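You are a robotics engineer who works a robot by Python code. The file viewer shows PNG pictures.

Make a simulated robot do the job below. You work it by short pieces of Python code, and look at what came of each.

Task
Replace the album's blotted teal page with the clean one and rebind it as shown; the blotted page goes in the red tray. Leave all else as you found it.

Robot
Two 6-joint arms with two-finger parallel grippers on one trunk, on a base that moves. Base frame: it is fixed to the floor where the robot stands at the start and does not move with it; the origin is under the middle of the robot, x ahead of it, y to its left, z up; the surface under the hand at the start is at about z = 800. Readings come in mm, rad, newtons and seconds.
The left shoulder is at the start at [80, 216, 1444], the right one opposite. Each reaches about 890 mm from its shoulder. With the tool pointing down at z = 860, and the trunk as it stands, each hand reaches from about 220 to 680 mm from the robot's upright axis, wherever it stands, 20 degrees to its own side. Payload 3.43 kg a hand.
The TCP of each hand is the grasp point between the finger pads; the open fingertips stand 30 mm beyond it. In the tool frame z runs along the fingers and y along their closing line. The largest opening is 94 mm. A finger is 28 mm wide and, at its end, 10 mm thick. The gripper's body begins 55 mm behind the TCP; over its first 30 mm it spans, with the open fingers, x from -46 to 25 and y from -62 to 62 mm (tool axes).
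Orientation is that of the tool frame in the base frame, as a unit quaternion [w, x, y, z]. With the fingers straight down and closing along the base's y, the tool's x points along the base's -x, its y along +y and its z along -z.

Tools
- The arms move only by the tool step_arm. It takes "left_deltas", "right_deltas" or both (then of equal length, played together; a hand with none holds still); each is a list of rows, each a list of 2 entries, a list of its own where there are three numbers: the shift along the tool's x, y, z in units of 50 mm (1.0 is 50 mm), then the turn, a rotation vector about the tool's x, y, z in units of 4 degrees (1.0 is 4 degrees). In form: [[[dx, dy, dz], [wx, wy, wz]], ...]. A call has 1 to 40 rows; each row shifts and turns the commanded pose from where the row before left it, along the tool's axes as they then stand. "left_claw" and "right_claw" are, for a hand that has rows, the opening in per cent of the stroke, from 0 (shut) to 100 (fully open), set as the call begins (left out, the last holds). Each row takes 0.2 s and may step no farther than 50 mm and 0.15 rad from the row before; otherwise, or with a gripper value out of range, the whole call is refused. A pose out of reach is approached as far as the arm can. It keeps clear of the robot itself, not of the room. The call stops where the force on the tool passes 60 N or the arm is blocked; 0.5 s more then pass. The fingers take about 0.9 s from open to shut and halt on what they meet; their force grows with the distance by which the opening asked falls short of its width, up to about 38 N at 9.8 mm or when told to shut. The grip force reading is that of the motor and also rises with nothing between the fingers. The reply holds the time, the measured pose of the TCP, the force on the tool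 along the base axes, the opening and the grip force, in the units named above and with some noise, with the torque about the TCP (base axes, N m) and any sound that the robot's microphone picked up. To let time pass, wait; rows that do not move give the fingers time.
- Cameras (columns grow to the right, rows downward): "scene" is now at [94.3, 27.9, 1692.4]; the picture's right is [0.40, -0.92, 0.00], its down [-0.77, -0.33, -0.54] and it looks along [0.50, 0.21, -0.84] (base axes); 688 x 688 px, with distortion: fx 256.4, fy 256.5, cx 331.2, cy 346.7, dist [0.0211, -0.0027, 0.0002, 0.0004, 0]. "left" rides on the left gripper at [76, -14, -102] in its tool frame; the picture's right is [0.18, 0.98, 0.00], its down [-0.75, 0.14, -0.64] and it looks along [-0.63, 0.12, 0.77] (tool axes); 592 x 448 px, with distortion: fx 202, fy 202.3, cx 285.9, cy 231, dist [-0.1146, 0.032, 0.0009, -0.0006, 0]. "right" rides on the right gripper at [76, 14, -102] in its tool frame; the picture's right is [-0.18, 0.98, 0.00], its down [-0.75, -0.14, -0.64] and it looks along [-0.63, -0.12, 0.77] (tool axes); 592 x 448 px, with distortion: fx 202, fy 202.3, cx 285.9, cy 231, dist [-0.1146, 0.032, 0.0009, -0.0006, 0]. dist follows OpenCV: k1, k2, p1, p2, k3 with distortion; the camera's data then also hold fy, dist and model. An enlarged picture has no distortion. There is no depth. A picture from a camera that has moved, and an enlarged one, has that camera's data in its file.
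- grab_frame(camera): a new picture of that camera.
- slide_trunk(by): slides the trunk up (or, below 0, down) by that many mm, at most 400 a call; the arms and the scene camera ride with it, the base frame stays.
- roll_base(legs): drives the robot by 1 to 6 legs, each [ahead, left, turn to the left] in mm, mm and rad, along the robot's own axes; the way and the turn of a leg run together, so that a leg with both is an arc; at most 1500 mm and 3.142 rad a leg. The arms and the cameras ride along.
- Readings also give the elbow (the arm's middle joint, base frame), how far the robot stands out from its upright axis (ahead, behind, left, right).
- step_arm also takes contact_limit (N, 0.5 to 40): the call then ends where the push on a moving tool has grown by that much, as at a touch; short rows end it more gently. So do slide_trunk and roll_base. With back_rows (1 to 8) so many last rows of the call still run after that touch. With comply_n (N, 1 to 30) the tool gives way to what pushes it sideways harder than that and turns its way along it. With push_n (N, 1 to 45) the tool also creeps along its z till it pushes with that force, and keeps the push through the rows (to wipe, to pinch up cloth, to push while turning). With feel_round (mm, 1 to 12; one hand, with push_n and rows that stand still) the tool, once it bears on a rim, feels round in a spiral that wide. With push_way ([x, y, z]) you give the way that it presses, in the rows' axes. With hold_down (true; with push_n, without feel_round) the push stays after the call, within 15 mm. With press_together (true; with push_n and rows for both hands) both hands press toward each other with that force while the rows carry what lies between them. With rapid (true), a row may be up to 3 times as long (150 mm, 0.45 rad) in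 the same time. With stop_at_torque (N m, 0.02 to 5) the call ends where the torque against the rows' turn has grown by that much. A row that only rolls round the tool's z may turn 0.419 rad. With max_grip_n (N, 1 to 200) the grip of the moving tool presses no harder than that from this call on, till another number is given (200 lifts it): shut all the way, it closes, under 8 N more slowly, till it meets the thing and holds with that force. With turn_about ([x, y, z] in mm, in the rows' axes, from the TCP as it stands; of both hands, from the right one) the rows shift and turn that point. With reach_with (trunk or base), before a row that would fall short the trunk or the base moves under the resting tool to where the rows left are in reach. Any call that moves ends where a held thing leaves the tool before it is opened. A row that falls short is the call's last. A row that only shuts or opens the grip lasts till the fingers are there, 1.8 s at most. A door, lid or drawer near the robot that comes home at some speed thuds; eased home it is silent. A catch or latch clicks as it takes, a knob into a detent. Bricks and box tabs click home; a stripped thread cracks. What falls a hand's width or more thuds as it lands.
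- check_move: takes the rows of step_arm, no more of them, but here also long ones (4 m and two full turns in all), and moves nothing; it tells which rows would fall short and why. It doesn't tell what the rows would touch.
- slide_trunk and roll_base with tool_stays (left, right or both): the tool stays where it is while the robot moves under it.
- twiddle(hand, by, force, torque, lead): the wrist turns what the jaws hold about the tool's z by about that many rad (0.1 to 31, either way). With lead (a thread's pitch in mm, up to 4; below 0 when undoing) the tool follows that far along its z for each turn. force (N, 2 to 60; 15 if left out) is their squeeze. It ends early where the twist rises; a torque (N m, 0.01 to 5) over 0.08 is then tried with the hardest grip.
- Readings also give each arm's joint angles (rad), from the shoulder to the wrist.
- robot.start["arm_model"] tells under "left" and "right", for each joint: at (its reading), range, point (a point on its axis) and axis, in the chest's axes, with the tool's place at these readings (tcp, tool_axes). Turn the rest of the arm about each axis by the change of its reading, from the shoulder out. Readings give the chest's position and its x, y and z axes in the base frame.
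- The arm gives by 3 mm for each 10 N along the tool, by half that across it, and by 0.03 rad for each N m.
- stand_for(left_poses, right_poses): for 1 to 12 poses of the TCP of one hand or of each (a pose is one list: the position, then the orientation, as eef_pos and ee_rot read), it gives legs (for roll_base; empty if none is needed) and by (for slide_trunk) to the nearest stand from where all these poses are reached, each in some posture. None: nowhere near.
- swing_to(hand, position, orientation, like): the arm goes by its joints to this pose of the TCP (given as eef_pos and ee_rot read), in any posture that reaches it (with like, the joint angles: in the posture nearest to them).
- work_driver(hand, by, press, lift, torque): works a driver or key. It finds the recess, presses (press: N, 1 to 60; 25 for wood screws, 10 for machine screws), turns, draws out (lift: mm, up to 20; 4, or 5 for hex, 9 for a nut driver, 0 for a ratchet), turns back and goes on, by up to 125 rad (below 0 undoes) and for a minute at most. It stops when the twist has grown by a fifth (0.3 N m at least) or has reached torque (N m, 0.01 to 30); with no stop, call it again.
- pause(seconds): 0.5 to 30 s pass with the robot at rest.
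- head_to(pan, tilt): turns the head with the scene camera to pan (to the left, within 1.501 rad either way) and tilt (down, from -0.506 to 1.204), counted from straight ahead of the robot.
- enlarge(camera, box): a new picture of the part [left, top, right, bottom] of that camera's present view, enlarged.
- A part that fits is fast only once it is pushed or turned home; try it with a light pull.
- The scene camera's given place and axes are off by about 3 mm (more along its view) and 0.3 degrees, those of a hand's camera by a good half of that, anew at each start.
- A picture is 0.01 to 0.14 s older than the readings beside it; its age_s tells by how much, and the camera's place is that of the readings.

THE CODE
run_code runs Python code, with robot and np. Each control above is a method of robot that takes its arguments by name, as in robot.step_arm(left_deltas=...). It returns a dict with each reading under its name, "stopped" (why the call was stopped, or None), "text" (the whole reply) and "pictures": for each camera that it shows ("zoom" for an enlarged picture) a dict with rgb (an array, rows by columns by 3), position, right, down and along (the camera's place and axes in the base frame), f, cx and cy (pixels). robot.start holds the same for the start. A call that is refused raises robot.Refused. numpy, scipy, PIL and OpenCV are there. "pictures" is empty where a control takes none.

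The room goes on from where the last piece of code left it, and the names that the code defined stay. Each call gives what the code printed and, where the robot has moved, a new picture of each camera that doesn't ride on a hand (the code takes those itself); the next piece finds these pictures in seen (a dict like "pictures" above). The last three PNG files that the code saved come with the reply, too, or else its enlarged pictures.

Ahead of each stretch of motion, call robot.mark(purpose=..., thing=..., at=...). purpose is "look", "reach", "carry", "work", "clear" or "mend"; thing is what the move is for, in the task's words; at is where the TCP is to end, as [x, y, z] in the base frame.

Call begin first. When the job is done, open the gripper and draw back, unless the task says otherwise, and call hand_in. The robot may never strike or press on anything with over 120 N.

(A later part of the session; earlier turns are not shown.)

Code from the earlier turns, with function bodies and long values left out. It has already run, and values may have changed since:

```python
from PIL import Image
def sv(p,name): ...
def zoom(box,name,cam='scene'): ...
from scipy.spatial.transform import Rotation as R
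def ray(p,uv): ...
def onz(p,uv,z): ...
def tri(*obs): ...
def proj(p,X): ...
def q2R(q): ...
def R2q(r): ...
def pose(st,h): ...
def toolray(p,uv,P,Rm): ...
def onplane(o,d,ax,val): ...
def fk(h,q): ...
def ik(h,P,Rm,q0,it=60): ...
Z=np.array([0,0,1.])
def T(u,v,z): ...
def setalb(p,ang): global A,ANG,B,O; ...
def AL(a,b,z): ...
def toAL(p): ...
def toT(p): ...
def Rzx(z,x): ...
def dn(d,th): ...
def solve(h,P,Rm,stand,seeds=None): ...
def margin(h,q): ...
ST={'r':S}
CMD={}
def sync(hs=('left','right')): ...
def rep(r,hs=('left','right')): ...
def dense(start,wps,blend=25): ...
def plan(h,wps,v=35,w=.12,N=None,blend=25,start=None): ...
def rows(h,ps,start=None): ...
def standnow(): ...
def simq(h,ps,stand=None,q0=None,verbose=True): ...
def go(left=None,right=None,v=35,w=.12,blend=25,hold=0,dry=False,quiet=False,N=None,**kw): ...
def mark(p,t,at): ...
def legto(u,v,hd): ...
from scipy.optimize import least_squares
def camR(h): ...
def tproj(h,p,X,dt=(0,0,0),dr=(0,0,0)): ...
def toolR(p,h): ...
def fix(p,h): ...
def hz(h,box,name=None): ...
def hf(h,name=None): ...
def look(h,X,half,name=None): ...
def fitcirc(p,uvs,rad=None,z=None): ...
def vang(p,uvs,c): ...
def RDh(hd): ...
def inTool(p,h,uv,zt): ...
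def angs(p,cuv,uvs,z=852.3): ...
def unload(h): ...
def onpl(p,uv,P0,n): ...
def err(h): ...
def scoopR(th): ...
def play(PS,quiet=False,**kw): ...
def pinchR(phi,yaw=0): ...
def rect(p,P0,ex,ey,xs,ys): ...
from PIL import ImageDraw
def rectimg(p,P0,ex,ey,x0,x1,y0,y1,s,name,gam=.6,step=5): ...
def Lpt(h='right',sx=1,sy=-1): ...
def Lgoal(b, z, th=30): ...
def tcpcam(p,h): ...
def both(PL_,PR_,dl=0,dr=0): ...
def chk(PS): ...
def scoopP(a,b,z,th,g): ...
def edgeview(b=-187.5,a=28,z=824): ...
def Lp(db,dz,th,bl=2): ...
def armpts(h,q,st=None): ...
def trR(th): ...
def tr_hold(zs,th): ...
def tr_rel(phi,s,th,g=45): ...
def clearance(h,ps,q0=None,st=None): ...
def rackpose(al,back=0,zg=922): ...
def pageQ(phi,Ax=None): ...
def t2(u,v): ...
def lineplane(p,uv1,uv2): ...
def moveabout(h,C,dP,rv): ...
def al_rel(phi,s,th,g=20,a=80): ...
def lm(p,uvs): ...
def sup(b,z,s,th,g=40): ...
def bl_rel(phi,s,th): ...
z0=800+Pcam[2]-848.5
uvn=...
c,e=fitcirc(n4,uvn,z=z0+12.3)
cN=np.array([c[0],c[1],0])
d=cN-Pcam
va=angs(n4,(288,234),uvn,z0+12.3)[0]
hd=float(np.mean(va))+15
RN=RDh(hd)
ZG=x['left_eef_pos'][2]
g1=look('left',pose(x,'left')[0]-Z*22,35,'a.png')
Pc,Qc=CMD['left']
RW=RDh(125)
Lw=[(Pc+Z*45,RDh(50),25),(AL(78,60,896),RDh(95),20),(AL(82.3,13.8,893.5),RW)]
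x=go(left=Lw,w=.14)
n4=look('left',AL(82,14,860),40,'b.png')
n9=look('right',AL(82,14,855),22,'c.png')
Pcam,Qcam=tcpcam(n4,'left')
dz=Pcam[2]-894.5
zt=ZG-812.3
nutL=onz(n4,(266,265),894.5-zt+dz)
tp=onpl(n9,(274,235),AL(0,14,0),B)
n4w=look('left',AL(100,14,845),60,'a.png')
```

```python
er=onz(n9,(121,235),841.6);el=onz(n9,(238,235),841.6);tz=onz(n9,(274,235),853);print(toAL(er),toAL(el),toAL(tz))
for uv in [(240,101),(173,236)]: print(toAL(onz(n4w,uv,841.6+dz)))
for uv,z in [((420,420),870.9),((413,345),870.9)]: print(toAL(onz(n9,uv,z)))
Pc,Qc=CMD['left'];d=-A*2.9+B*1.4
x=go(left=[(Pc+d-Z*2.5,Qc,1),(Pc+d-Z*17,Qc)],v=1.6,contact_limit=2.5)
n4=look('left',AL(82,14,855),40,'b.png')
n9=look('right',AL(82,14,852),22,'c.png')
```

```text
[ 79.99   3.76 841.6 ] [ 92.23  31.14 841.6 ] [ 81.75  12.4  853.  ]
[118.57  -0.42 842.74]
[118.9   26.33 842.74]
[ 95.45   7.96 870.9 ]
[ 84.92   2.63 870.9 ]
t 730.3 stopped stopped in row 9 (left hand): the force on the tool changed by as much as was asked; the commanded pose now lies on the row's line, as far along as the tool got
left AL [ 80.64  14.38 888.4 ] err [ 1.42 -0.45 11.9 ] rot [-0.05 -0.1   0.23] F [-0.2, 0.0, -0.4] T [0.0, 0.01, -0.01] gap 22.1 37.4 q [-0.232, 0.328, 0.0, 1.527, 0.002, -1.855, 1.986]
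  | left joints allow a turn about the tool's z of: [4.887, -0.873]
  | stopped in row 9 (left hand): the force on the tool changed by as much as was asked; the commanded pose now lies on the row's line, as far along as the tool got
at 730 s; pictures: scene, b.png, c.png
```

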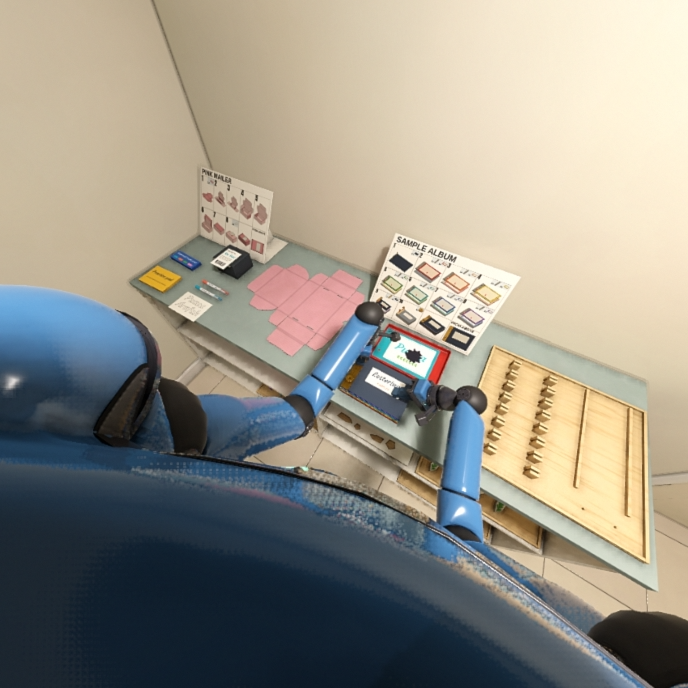

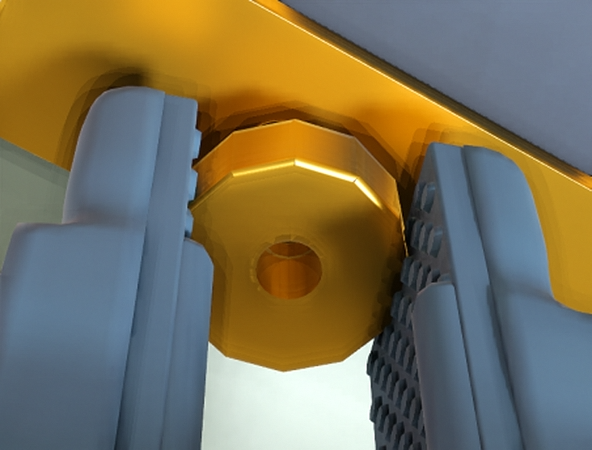

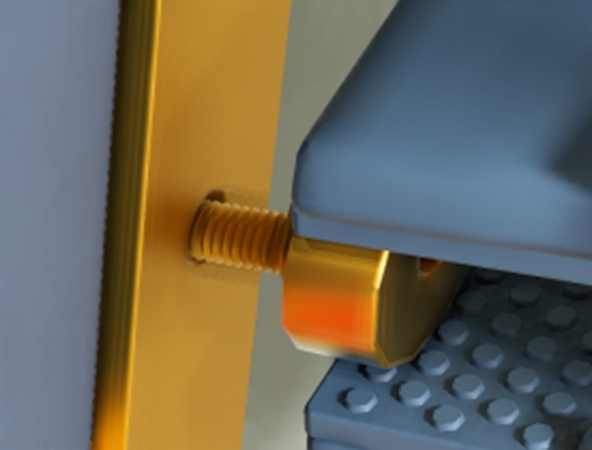

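```python
n4=look('left',AL(82,14,852),24)
n9=look('right',AL(82,14,855),17)
def overlay(p,pts,name,S=1.5):
    im=Image.fromarray((255*(p['rgb']/255)**.8).astype(np.uint8)).resize((int(592*S),int(450*S)),Image.BICUBIC);d=ImageDraw.Draw(im)
    for col,X in pts:
        for u,v in proj(p,X): u=(u+.5)*S;v=(v+.5)*S;d.ellipse([u-1.5,v-1.5,u+1.5,v+1.5],fill=col)
    im.save(name)
overlay(n4,[],'a.png');overlay(n9,[],'b.png')
n6=look('scene',AL(82,14,850),14,'c.png')
```

```text
at 730 s; pictures: a.png, b.png, c.png
```

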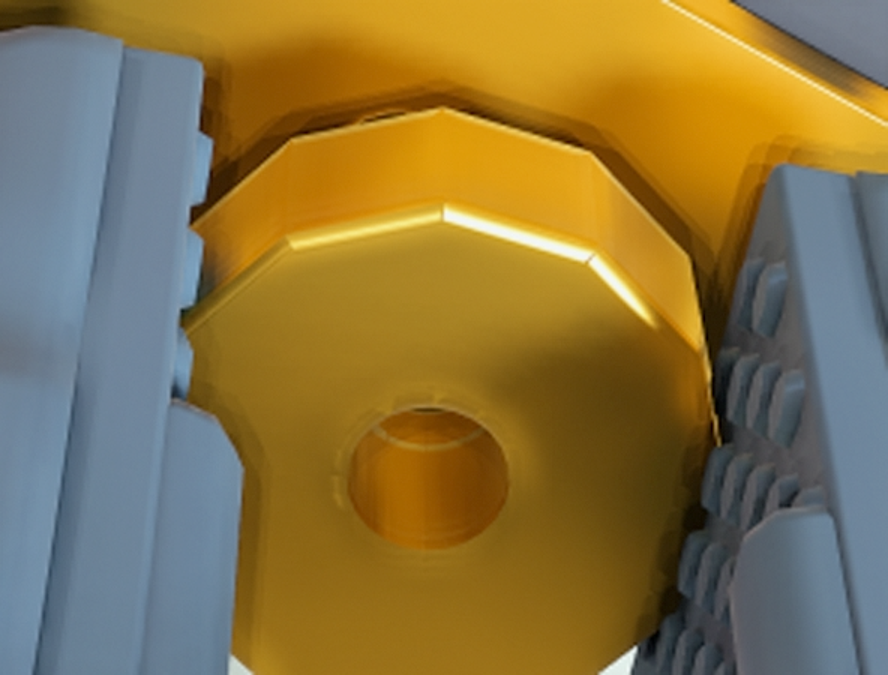

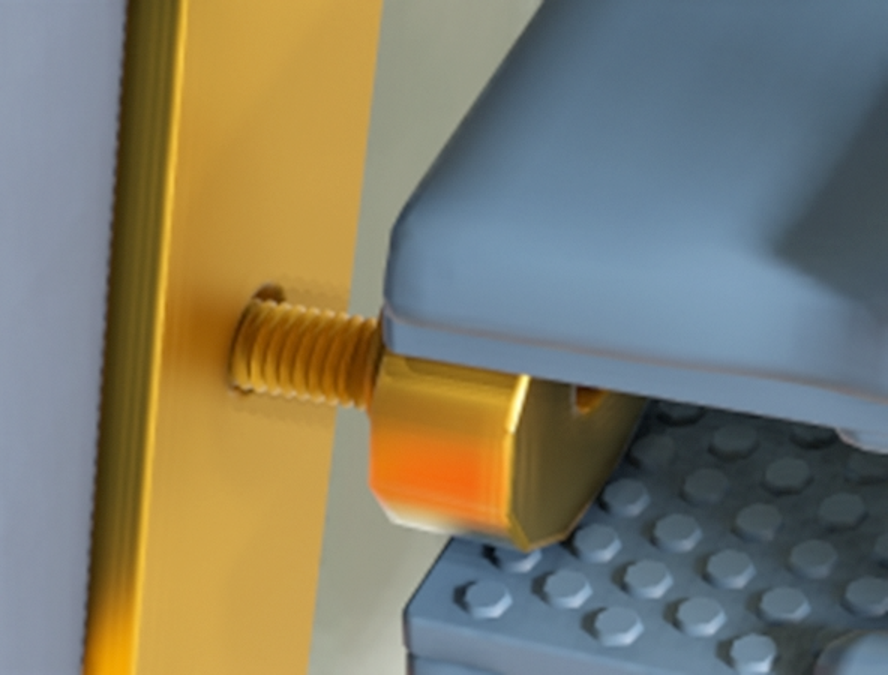

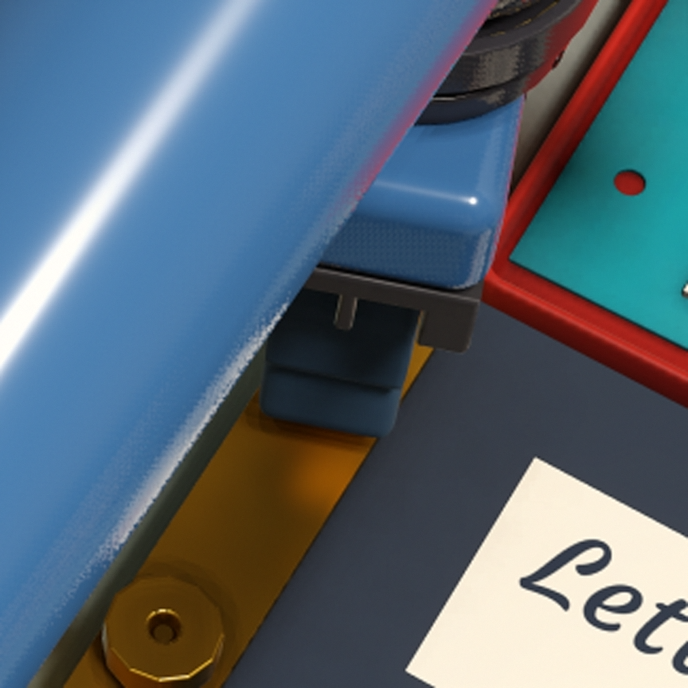

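```python
def s15(u,v): return (u/1.5-.5,v/1.5-.5)
Pcam,Qcam=tcpcam(n4,'left');ztop=Pcam[2]-22.9
nutL=onz(n4,s15(429,477),ztop);zbar=ztop-12.3-10.4
pts=[onz(n4,s15(*uv),zbar) for uv in [(358,124),(375,115),(395,111),(418,109)]]
s=least_squares(lambda c:[np.linalg.norm(p[:2]-c)-4.1 for p in pts],nutL[:2]);hc=np.r_[s.x,0];print('nut',toAL(nutL),'hole',toAL(hc),s.fun)
pb=onpl(n9,s15(318,354),AL(0,14,0),B);hr=onz(n9,s15(584,413),865.3+pb[2]-846.5)
o,dv=ray(n9,s15(318,354));vh=dv*[1,1,0];vh/=np.linalg.norm(vh);pe=np.cross(vh,Z)
print(toAL(pb),pe@A,pe@B)
for uv,rad in [((584,413),3.5),((527,548),12.1)]:
    X=onpl(n9,s15(*uv),pb,vh);print('post-nut across view',-((X-pb)@pe-rad))
```

```text
nut [ 83.26  13.39 864.42] hole [84.57 12.68  0.  ] [ 0.    0.02 -0.04  0.02]
[ 83.13  14.   847.08] 0.8856466483361503 -0.46435978970076996
post-nut across view 2.774182027092978
post-nut across view 2.661954587466191
at 730 s; pictures: none, as the robot has not moved
```

```python
Pc,Qc=CMD['left'];d=A*2.0-B*1.1
mark('mend','far album nut',Pc+d-Z*5)
x=go(left=[(Pc+Z*1+d*.3,Qc,.3),(Pc+d+Z*1,Qc,.5),(Pc+d-Z*9,Qc)],v=1.3,contact_limit=2.5)
n4=look('left',AL(82,14,855),40,'b.png')
n9=look('right',AL(82,14,852),22,'c.png')
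```

```text
t 732.6 stopped stopped in row 9 (left hand): the force on the tool changed by as much as was asked; the commanded pose now lies on the row's line, as far along as the tool got
left AL [ 82.36  13.47 882.6 ] err [-0.32  0.11  3.2 ] rot [-0.05 -0.1   0.  ] F [1.3, -1.2, -1.7] T [-0.03, -0.07, 0.0] gap 22.1 38.5 q [-0.234, 0.332, 0.0, 1.506, 0.003, -1.836, 1.988]
  | left joints allow a turn about the tool's z of: [4.887, -0.873]
  | stopped in row 9 (left hand): the force on the tool changed by as much as was asked; the commanded pose now lies on the row's line, as far along as the tool got
at 733 s; pictures: scene, b.png, c.png
```

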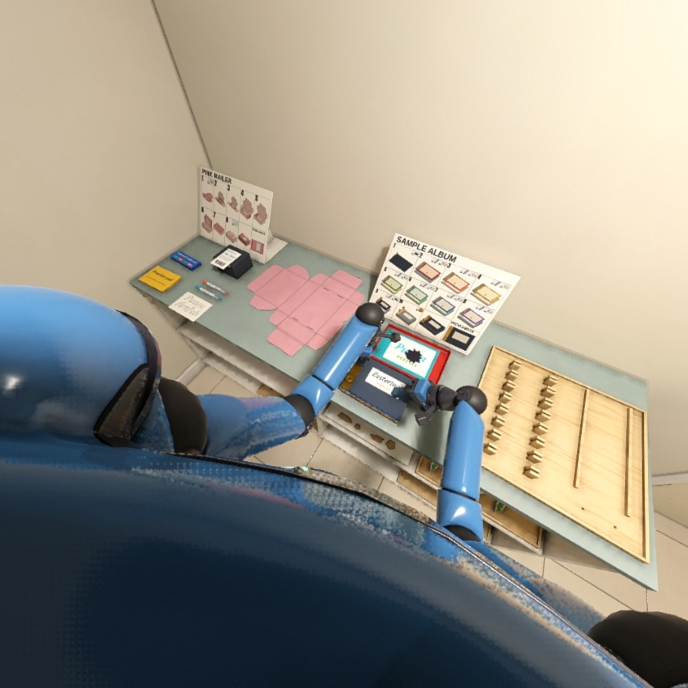

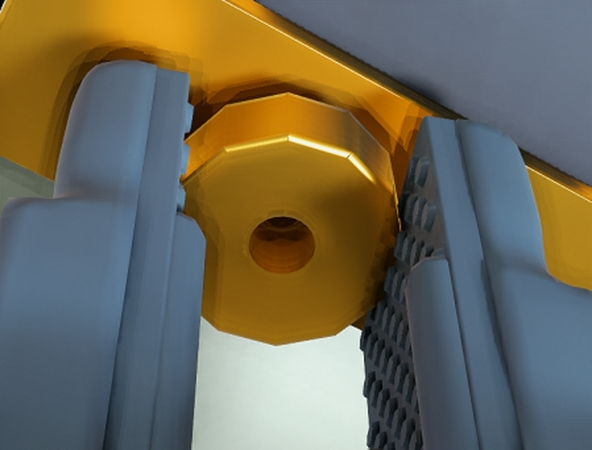

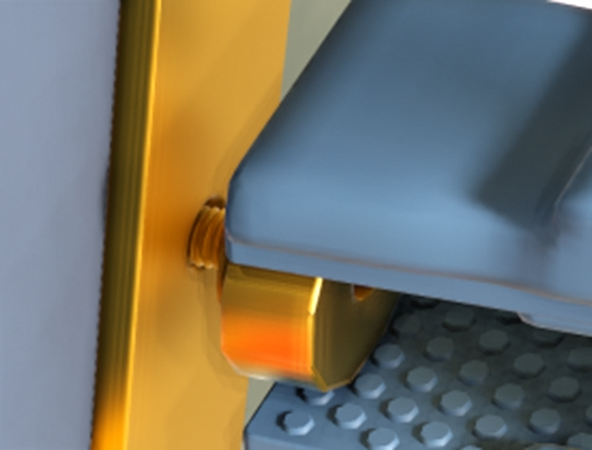

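```python
mark('work','far album nut',AL(82.4,13.5,876.5))
x=robot.twiddle(hand='left',by=31,force=20,torque=0.3,lead=1.5);ST['r']=x;rep(x)
n4=look('left',AL(82,14,852),45,'b.png')
n9=look('right',AL(42,14,850),60,'c.png')
```

```text
Traceback (most recent call last):
  File "code122", line 2, in <module>
    x=robot.twiddle(hand='left',by=31,force=20,torque=0.3,lead=1.5);ST['r']=x;rep(x)
Refused: the controller broke the call off; the robot may have moved
at 790 s; pictures: scene
```

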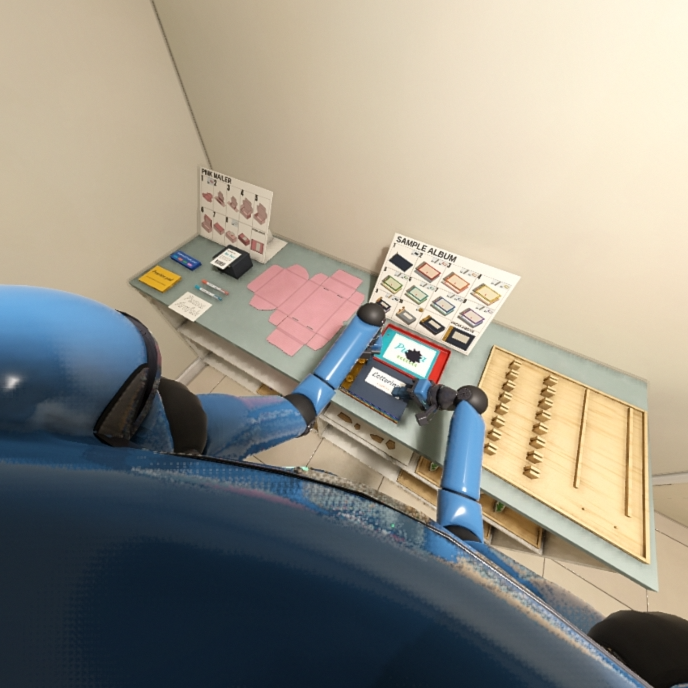

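```python
x=robot.pause(seconds=0.5);ST['r']=x;rep(x);print(x['text'])
n4=look('left',AL(82,14,852),45,'b.png')
n9=look('right',AL(42,14,850),60,'c.png')
n6=hz('scene',[315,325,455,465],'a.png')
```

```text
t 790.9 stopped None
left AL [ 83.22  12.5  878.9 ] err [ 1.1 -0.7 -3.7] rot [ 0.67  0.87 99.33] F [0.5, 0.4, -0.3] T [0.0, -0.02, 0.01] gap 35.4 0.0 q [-0.239, 0.342, 0.0, 1.482, -0.003, -1.838, -2.559]
right AL [  43.9  -149.63  866.1 ] err [1.7 1.2 2. ] rot [0.41 0.01 0.12] F [-1.9, 0.1, 7.2] T [0.12, 0.08, 0.06] gap 0.0 28.8 q [-0.054, 0.03, 0.0, 1.655, 0.785, -1.496, 0.216]
clock: 790.9
left_eef_pos: [602.9, 416.0, 878.9]
left_ee_rot: [-0.003, 0.925, 0.379, -0.007]
left_ft_force: [0.5, 0.4, -0.3]
left_mean force: [0.28, 0.18, 0.18]
left_wrist_torque: [0.0, -0.02, 0.01]
left_finger_gap: 35.4
left_gripper_force: 0.0
left_joint angles: [-0.239, 0.342, 0.0, 1.482, -0.003, -1.838, -2.559]
left_elbow: [295.9, 355.0, 1040.6]
right_eef_pos: [609.5, 249.3, 866.1]
right_ee_rot: [-0.051, -0.132, 0.91, 0.389]
right_ft_force: [-1.9, 0.1, 7.2]
right_mean force: [-1.31, -0.97, 6.22]
right_wrist_torque: [0.12, 0.08, 0.06]
right_finger_gap: 0.0
right_gripper_force: 28.8
right_joint angles: [-0.054, 0.03, 0.0, 1.655, 0.785, -1.496, 0.216]
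right_elbow: [365.5, -43.5, 1010.0]
trunk travel left (down, up): [-701.0, 139.0]
robot x, y, heading: [164.8, 93.9, 0.434]
stands out: [633.0, 378.0, 381.0, 358.0]
chest position: [159.6, 96.9, 1369.4]
chest axes: [[0.9079, 0.4193, 0.0005], [-0.4193, 0.9079, 0.0], [-0.0005, -0.0002, 1.0]]
head pan, tilt: [0.408, 1.0]
at 791 s; pictures: scene, b.png, c.png, a.png
```

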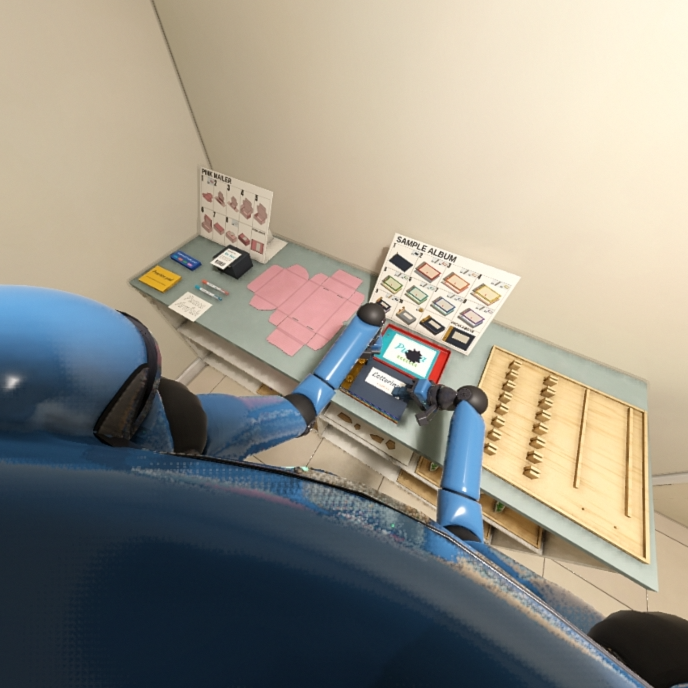

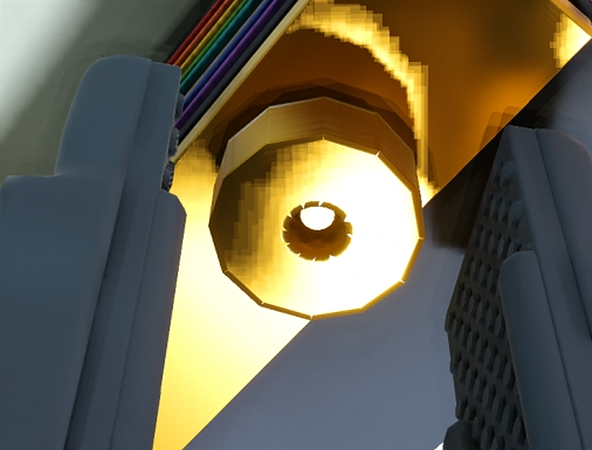

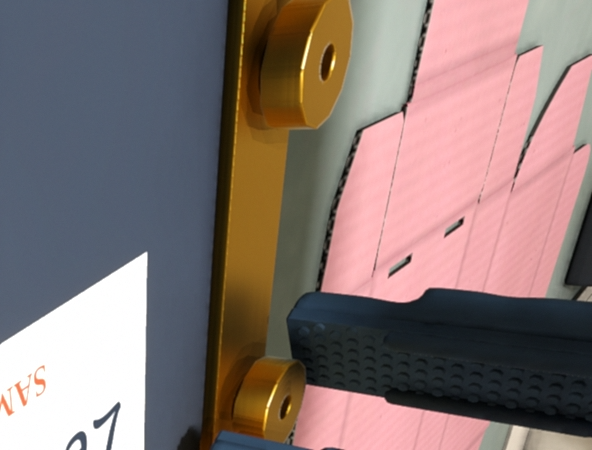

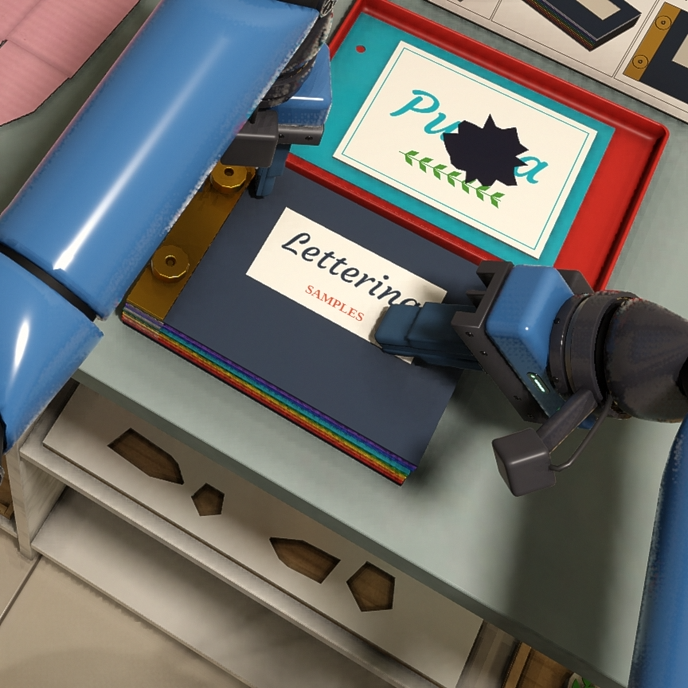

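```python
r=ST['r']
rep(r)
import inspect
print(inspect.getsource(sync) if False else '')
hz('scene',[315,325,455,465],'a.png')
look('right',AL(42,14,850),70,'c.png')
```

```text
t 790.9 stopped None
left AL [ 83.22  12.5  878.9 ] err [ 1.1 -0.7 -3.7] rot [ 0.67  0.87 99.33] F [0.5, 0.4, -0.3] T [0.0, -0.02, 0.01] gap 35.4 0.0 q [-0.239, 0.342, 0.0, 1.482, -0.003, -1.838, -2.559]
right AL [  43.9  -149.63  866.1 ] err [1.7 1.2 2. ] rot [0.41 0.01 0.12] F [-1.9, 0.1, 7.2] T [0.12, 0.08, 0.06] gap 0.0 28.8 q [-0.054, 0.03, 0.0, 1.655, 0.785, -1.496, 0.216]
at 791 s; pictures: a.png, c.png
```

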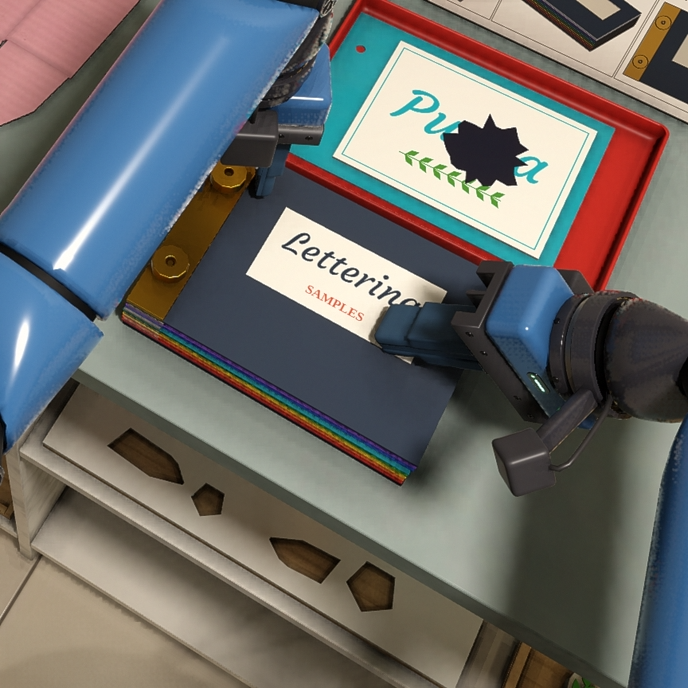

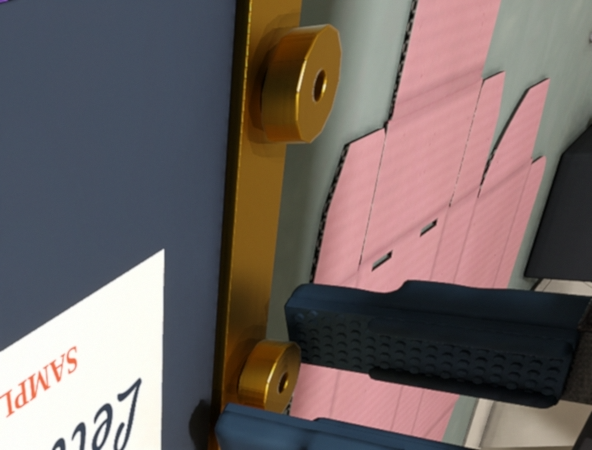

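```python
sync()
mark('work','album',pose(ST['r'],'right')[0])
way=CMD['right'][1].inv().apply(-Z)
r=robot.step_arm(right_deltas=[[[0,0,0],[0,0,0]]]*3,push_n=18,push_way=way.tolist(),hold_down=True)
ST['r']=r; rep(r)
mark('work','far album nut',AL(82.4,13.5,877))
r=robot.twiddle(hand='left',by=10,force=20,torque=0.3,lead=1.5)
ST['r']=r; rep(r); print(r['text'][:900])
look('right',AL(42,14,850),70,'c.png')
hz('scene',[315,325,455,465],'a.png')
```

```text
t 791.7 stopped None
left AL [ 83.39  12.35 880.  ] err [ 0.2 -0.1  1.1] rot [ 0.04 -0.11 -0.  ] F [0.2, -0.6, 0.9] T [0.01, 0.03, 0.01] gap 35.4 0.0 q [-0.239, 0.342, 0.0, 1.482, -0.003, -1.836, -2.559]
right AL [  42.72 -149.4   863.7 ] err [-1.2 -0.1 -2.4] rot [ 0.38 -0.1   0.06] F [-1.1, -1.1, 16.3] T [0.23, 0.13, 0.09] gap 0.0 28.5 q [-0.051, 0.031, 0.0, 1.641, 0.792, -1.489, 0.202]
  | right joints allow a turn about the tool's z of: [2.793, -3.142]
t 825.2 stopped the twist at the wrist rose to the torque asked for
left AL [ 86.11  13.13 878.6 ] err [ 2.6  1.4 -0.3] rot [ 1.46  0.02 76.86] F [-0.1, -0.2, 0.0] T [-0.01, 0.0, -0.02] gap 35.7 0.0 q [-0.241, 0.349, 0.0, 1.47, -0.007, -1.836, -1.215]
right AL [  43.74 -149.48  864.  ] err [-0.2  0.1 -2.1] rot [ 0.49 -0.1  -0.2 ] F [0.2, -0.7, 17.3] T [0.26, 0.07, -0.02] gap 0.0 29.1 q [-0.051, 0.031, 0.0, 1.639, 0.794, -1.484, 0.201]
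  | fingers rolled: 5.934
  | strokes: 4
  | stopped: the twist at the wrist rose to the torque asked for
clock: 825.2
left_eef_pos: [605.5, 417.4, 878.6]
left_ee_rot: [-0.009, 0.489, 0.872, -0.003]
left_ft_force: [-0.1, -0.2, 0.0]
left_mean force: [-0.31, 0.09, 0.13]
left_wrist_torque: [-0.01, 0.0, -0.02]
left_finger_gap: 35.7
left_gripper_force: 0.0
left_joint angles: [-0.241, 0.349, 0.0, 1.47, -0.007, -1.836, -1.215]
left_elbow: [297.2, 358.8, 1042.0]
right_eef_pos: [609.3, 249.4, 864.0]
right_ee_rot: [-0.049, -0.131, 0.909, 0.393]
right_ft_force: [0.2, -0.7, 17.3]
right_mean force: [-0.11, 0.28, 16.96]
right_still pressing with: 18
right_wrist_torque: [0.26, 0.07, -0.02]
right_finger_gap: 0.0
right_gripper_force: 29.1
right_joint angles: [-0.051, 0.031, 0.0, 1.639, 0.794, -1.484, 0.201]
right_elbow: [365.3, -43.6, 1008.9]
trunk travel left (down, up): [-701.0, 139.0]
robot x, y, heading: [164.8, 93.9, 0.434]
stands out: [590.0, 378.0, 381.0, 358.0]
chest position: [158.8, 95.4, 1369.1]
c
at 825 s; pictures: scene, c.png, a.png
```

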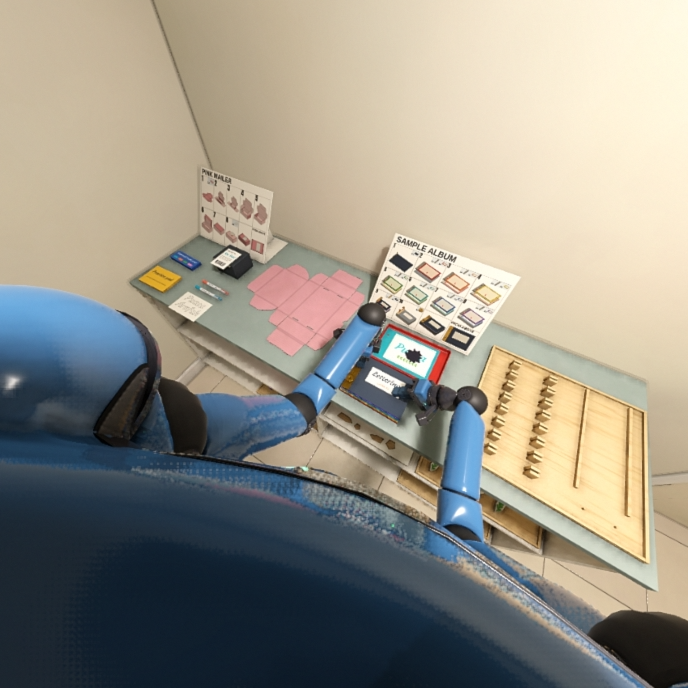

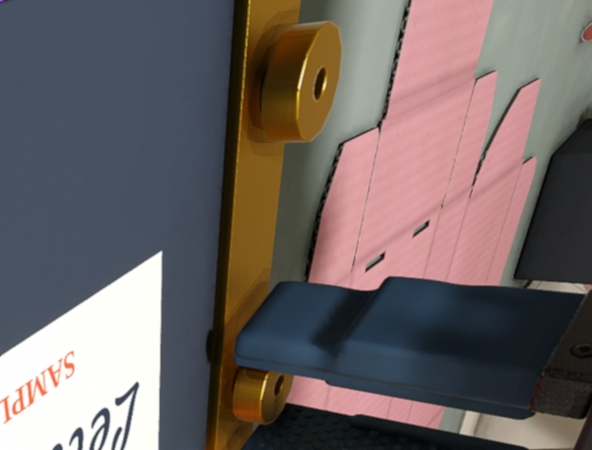

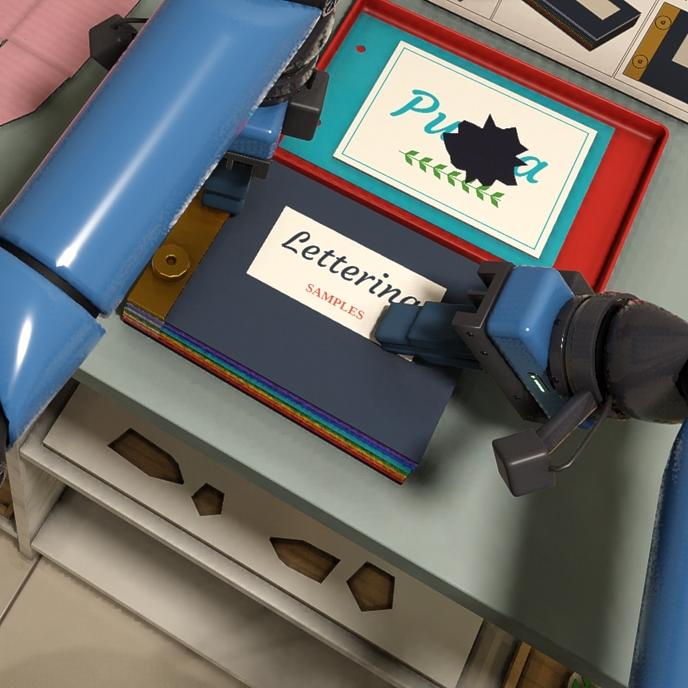

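```python
look('right',AL(84,14,846),28,'a.png')
look('left',AL(84,14,848),40,'b.png')
look('right',AL(3,14,846),28,'c.png')
print(pose(ST['r'],'left')[1].as_matrix().round(2), pose(ST['r'],'right')[1].as_matrix().round(2))
print([ (j['range']) for j in robot.start['arm_model']['left']['joints']] if 'joints' in robot.start['arm_model']['left'] else robot.start['arm_model']['left'].keys())
print(robot.start['left_eef_pos'],robot.start['left_ee_rot'],robot.start['right_eef_pos'],robot.start['right_ee_rot'])
```

```text
[[-0.52  0.85 -0.02]
 [ 0.85  0.52  0.  ]
 [ 0.01 -0.01 -1.  ]] [[-0.96 -0.2  -0.19]
 [-0.28  0.66  0.7 ]
 [-0.01  0.73 -0.69]]
dict_keys(['at', 'range', 'point', 'axis', 'slides', 'tcp', 'tool_axes'])
[413.4, 500.7, 935.1] [0.0, 0.0, 1.0, 0.0] [555.1, 78.1, 1027.0] [-0.001, 0.0, 1.0, 0.0]
at 825 s; pictures: a.png, b.png, c.png
```

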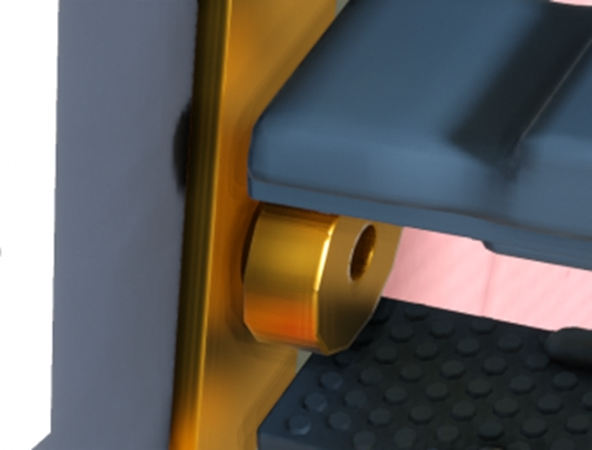

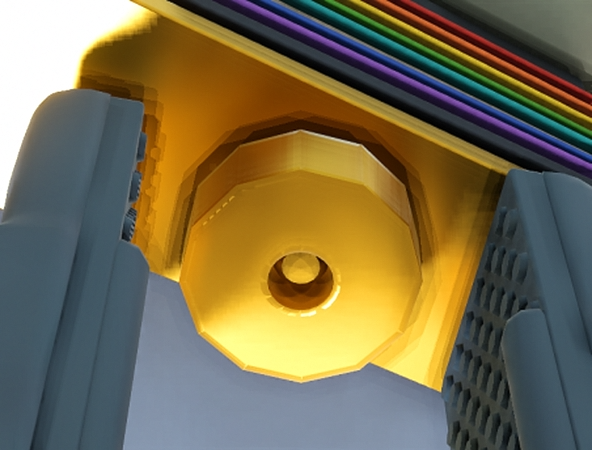

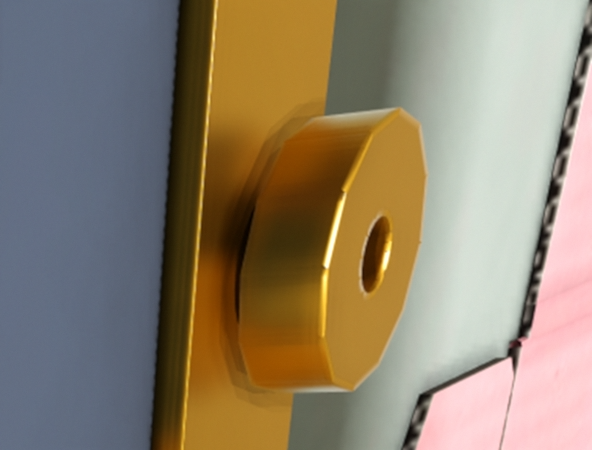

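```python
pa=look('right',AL(84,14,846),28,'a.png'); pb=look('left',AL(84,14,848),40,'b.png'); pc=look('right',AL(3,14,846),28,'c.png')
X,e=tri((pa,(362,253)),(pb,(301,284)));print('far',toAL(X),e)
o,d=ray(pc,(376,255)); 
# near nut: intersect with plane b = same as far
for z in (853,854,855,856,857): print(z,toAL(onz(pc,(376,255),z)),toAL(onz(pa,(362,253),z)))
sync()
PL,QL=CMD['left'];PR,QR=CMD['right']
aL=toAL(PL);aR=toAL(PR)
QL2=R.from_rotvec(QL.apply([0,0,0]))*QL
Bv=AL(0,1,0)-AL(0,0,0);Av=AL(1,0,0)-AL(0,0,0)
QL2=R.from_rotvec(-Bv*0.35)*QL
print(QL2.apply([0,0,1]))
wl=[(PL+Z*28,QL,8),(AL(20,90,975),QL2)]
wr=[(PR+Z*32,QR,8),(AL(-10,-230,965),QR)]
go(left=wl,right=wr,dry=True)
```

```text
far [ 84.44  12.75 855.59] [0.27, 0.27]
853 [  6.06  19.4  853.  ] [ 87.59  19.33 853.  ]
854 [  5.62  16.78 854.  ] [ 86.23  16.72 854.  ]
855 [  5.17  14.17 855.  ] [ 84.87  14.11 855.  ]
856 [  4.73  11.56 856.  ] [ 83.52  11.5  856.  ]
857 [  4.29   8.95 857.  ] [ 82.16   8.89 857.  ]
[ 0.31  0.1  -0.95]
left n 7 maxerr 0.0 margin 0.08 maxdq 0.17 qend [-0.05  0.07  0.    2.13  0.03 -1.87 -1.39]
right n 7 maxerr 0.0 margin 0.14 maxdq 0.10 qend [ 0.17 -0.09  0.    2.1   0.86 -1.87  0.31]
every row is in reach
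at 825 s; pictures: scene, a.png, b.png, c.png
```

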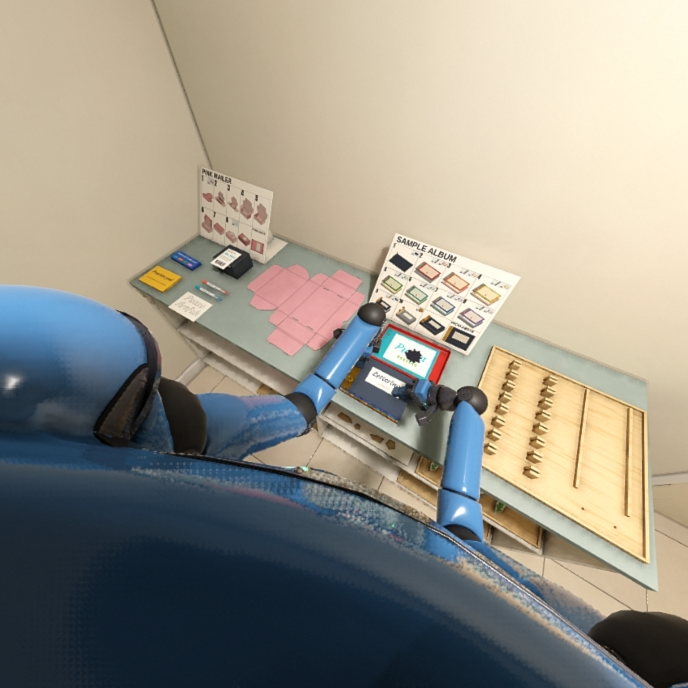

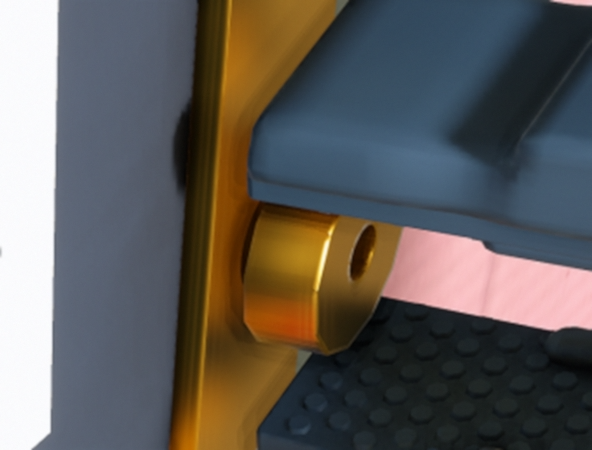

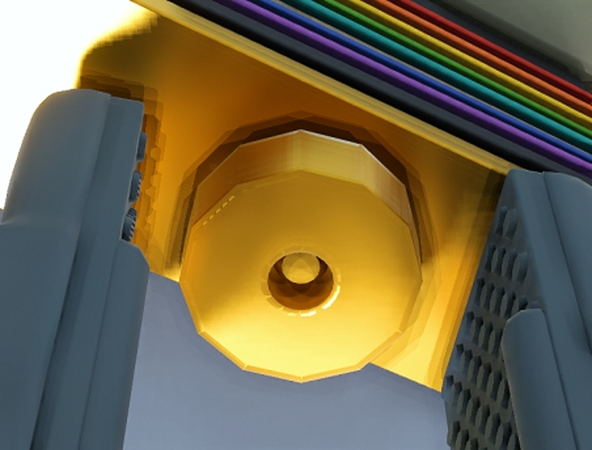

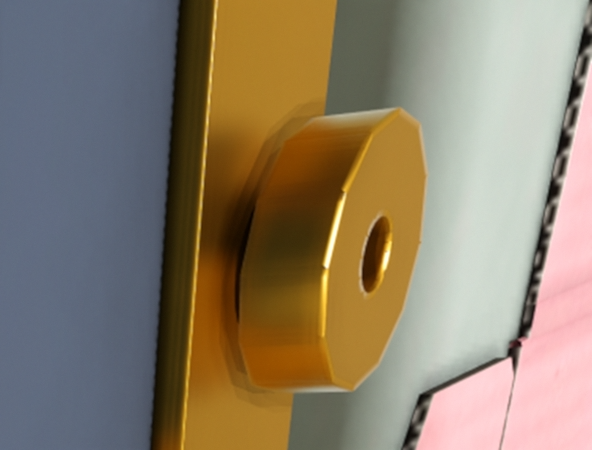

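```python
mark('clear','album',AL(20,90,975))
r=go(left=[(PL+Z*32,QL)],right=[(PR+Z*48,QR)],v=30)
print(toAL(pose(ST['r'],'right')[0]))
if not r['stopped'] and pose(ST['r'],'right')[0][2]>898:
    r=go(left=[(PL+Z*45-Av*5+Bv*5,R.from_rotvec(-Bv*0.06)*QL,10),(AL(10,110,985),R.from_rotvec(-Bv*0.42)*QL)],right=[(AL(20,-185,945),QR,10),(AL(-20,-250,965),QR)],v=30,left_claw=100,right_claw=100)
hz('scene',[315,300,465,450],'a.png')
hz('scene',[355,225,530,400],'b.png')
hf('right','c.png');
```

```text
t 827.1 stopped None
left AL [ 84.32  11.98 911.  ] err [-1.4 -1.6  0.4] rot [-0.1   0.06  0.  ] F [0.3, 0.1, -0.6] T [0.0, -0.02, -0.03] gap 35.7 0.1 q [-0.241, 0.36, 0.0, 1.557, -0.007, -1.936, -1.215]
right AL [  42.45 -149.63  901.6 ] err [ -1.2  -0.5 -10.4] rot [-0.75  0.15 -0.01] F [1.1, 0.1, 0.5] T [-0.01, 0.0, 0.01] gap 0.0 28.3 q [-0.058, 0.038, 0.0, 1.765, 0.777, -1.58, 0.304]
  | left joints allow a turn about the tool's z of: [1.745, -4.189]
  | right joints allow a turn about the tool's z of: [2.618, -3.316]
[  42.45 -149.63  901.6 ]
t 829.0 stopped None
left AL [  9.14 109.4  986.2 ] err [-0.67 -0.81  1.2 ] rot [ 0.18  0.23 -0.27] F [0.5, -0.3, -1.2] T [0.02, 0.01, 0.01] gap 94.2 0.0 q [0.024, 0.024, 0.0, 2.211, 0.063, -1.84, -1.452]
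right AL [ -20.55 -250.33  958.  ] err [-0.44 -0.46 -7.  ] rot [-0.91  0.19  0.13] F [0.4, 0.6, 1.0] T [0.02, 0.03, -0.02] gap 94.1 0.0 q [0.227, -0.124, 0.0, 2.115, 0.859, -1.908, 0.257]
  | left joints allow a turn about the tool's z of: [1.571, -4.363]
  | right joints allow a turn about the tool's z of: [2.618, -3.142]
at 829 s; pictures: scene, a.png, b.png, c.png
```

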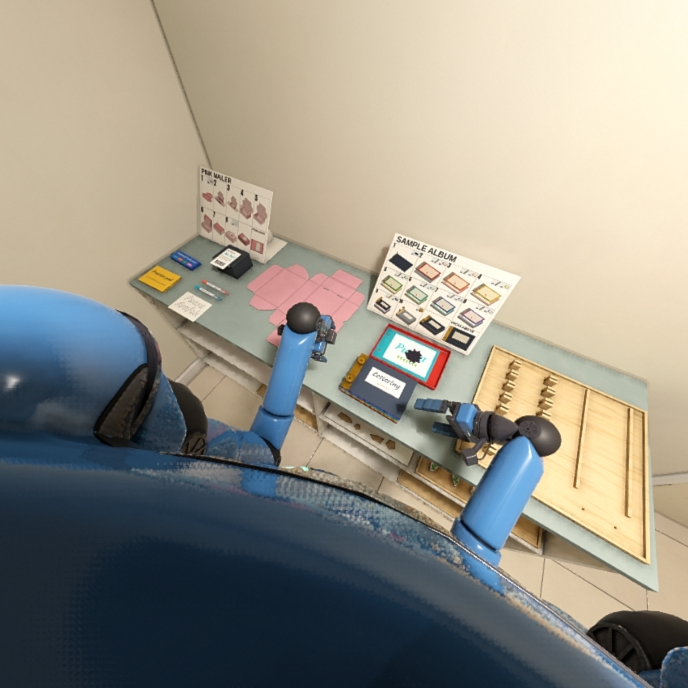

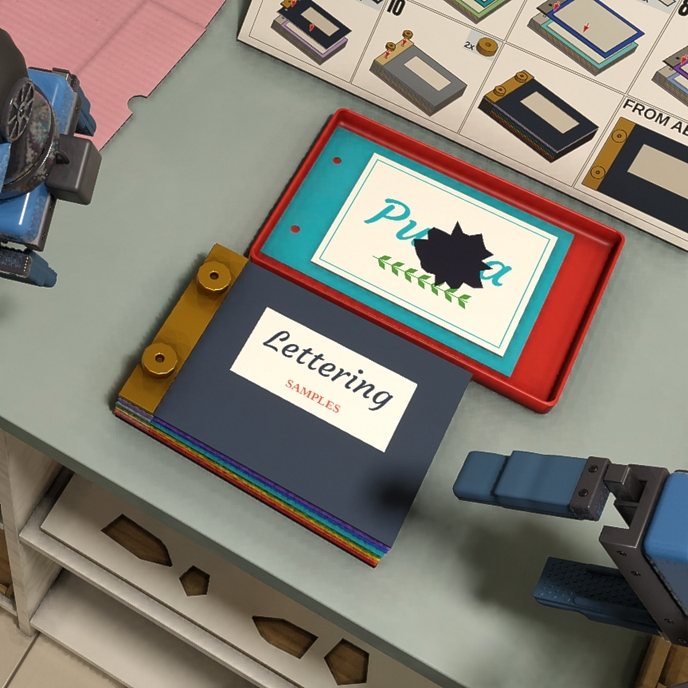

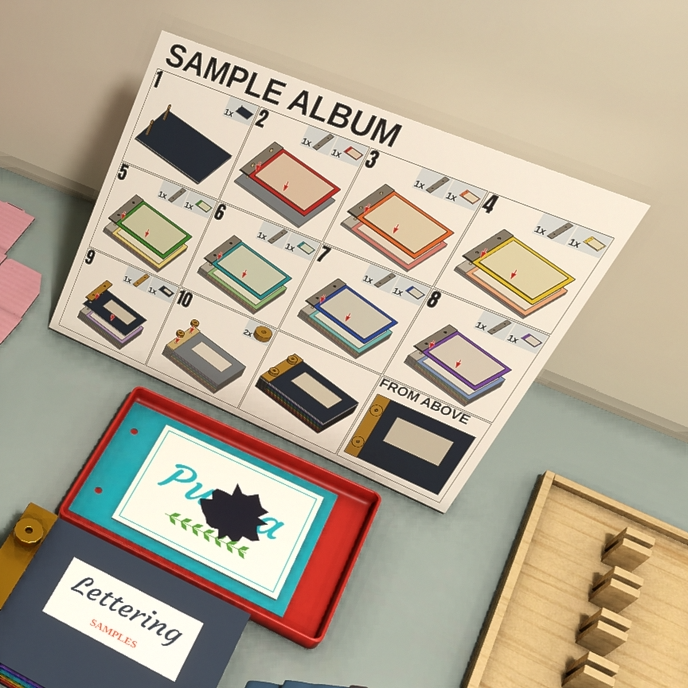

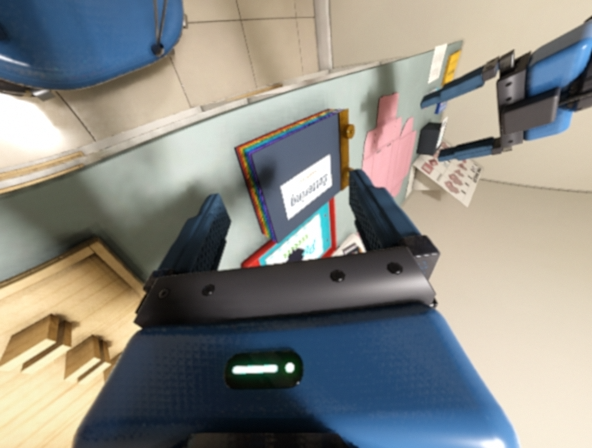

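```python
look('right',AL(40,-90,820),75,'a.png')
look('left',AL(42,14,825),60,'b.png')
from PIL import Image
Image.fromarray(robot.start['pictures']['scene']['rgb'][150:560,110:600]).resize((980,820),Image.LANCZOS).save('c.png')
```

```text
at 829 s; pictures: a.png, b.png, c.png
```

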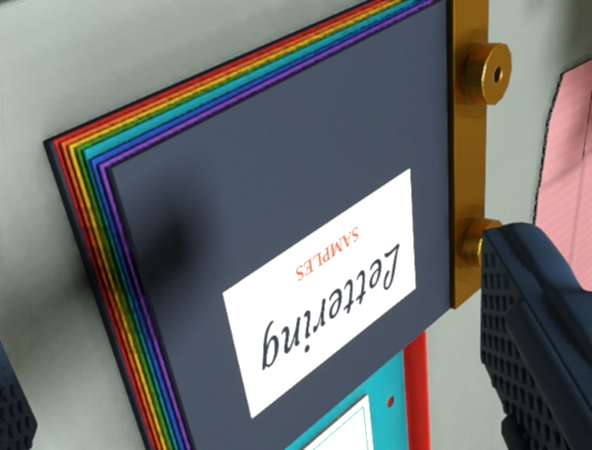

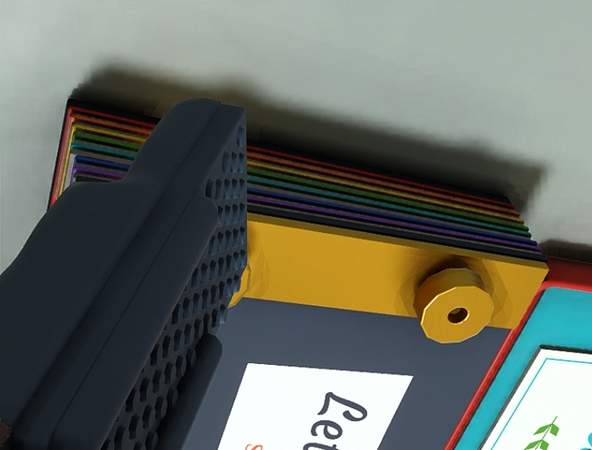

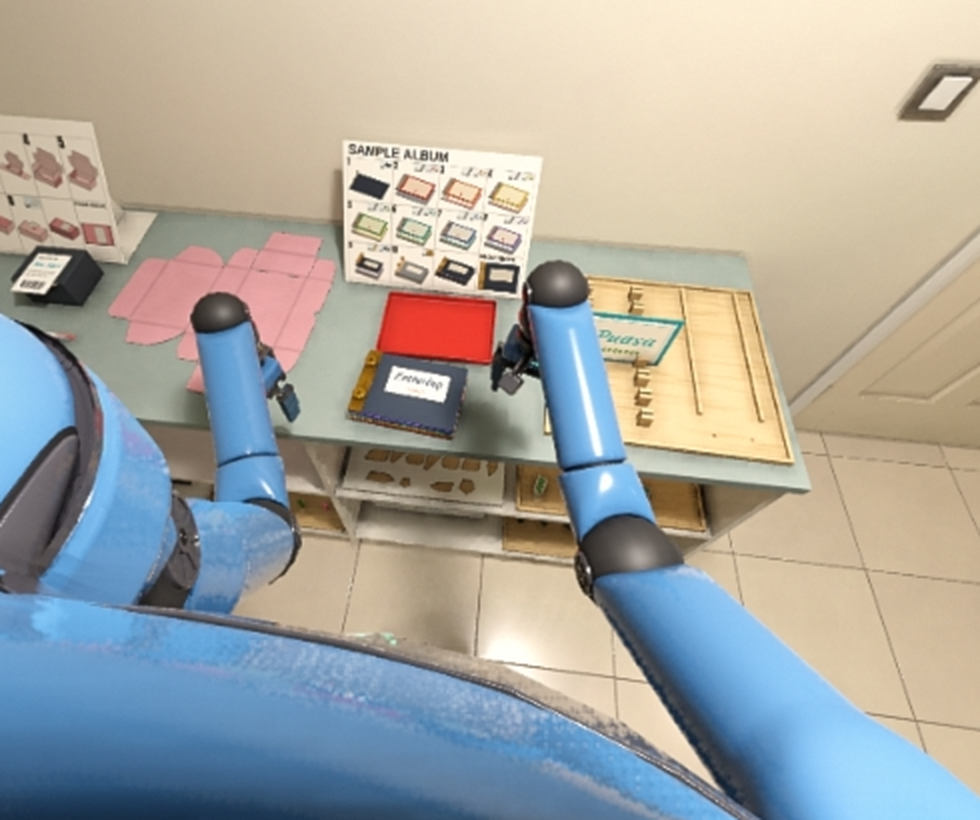

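Request:
hand_in()

```text
Handed in.
```

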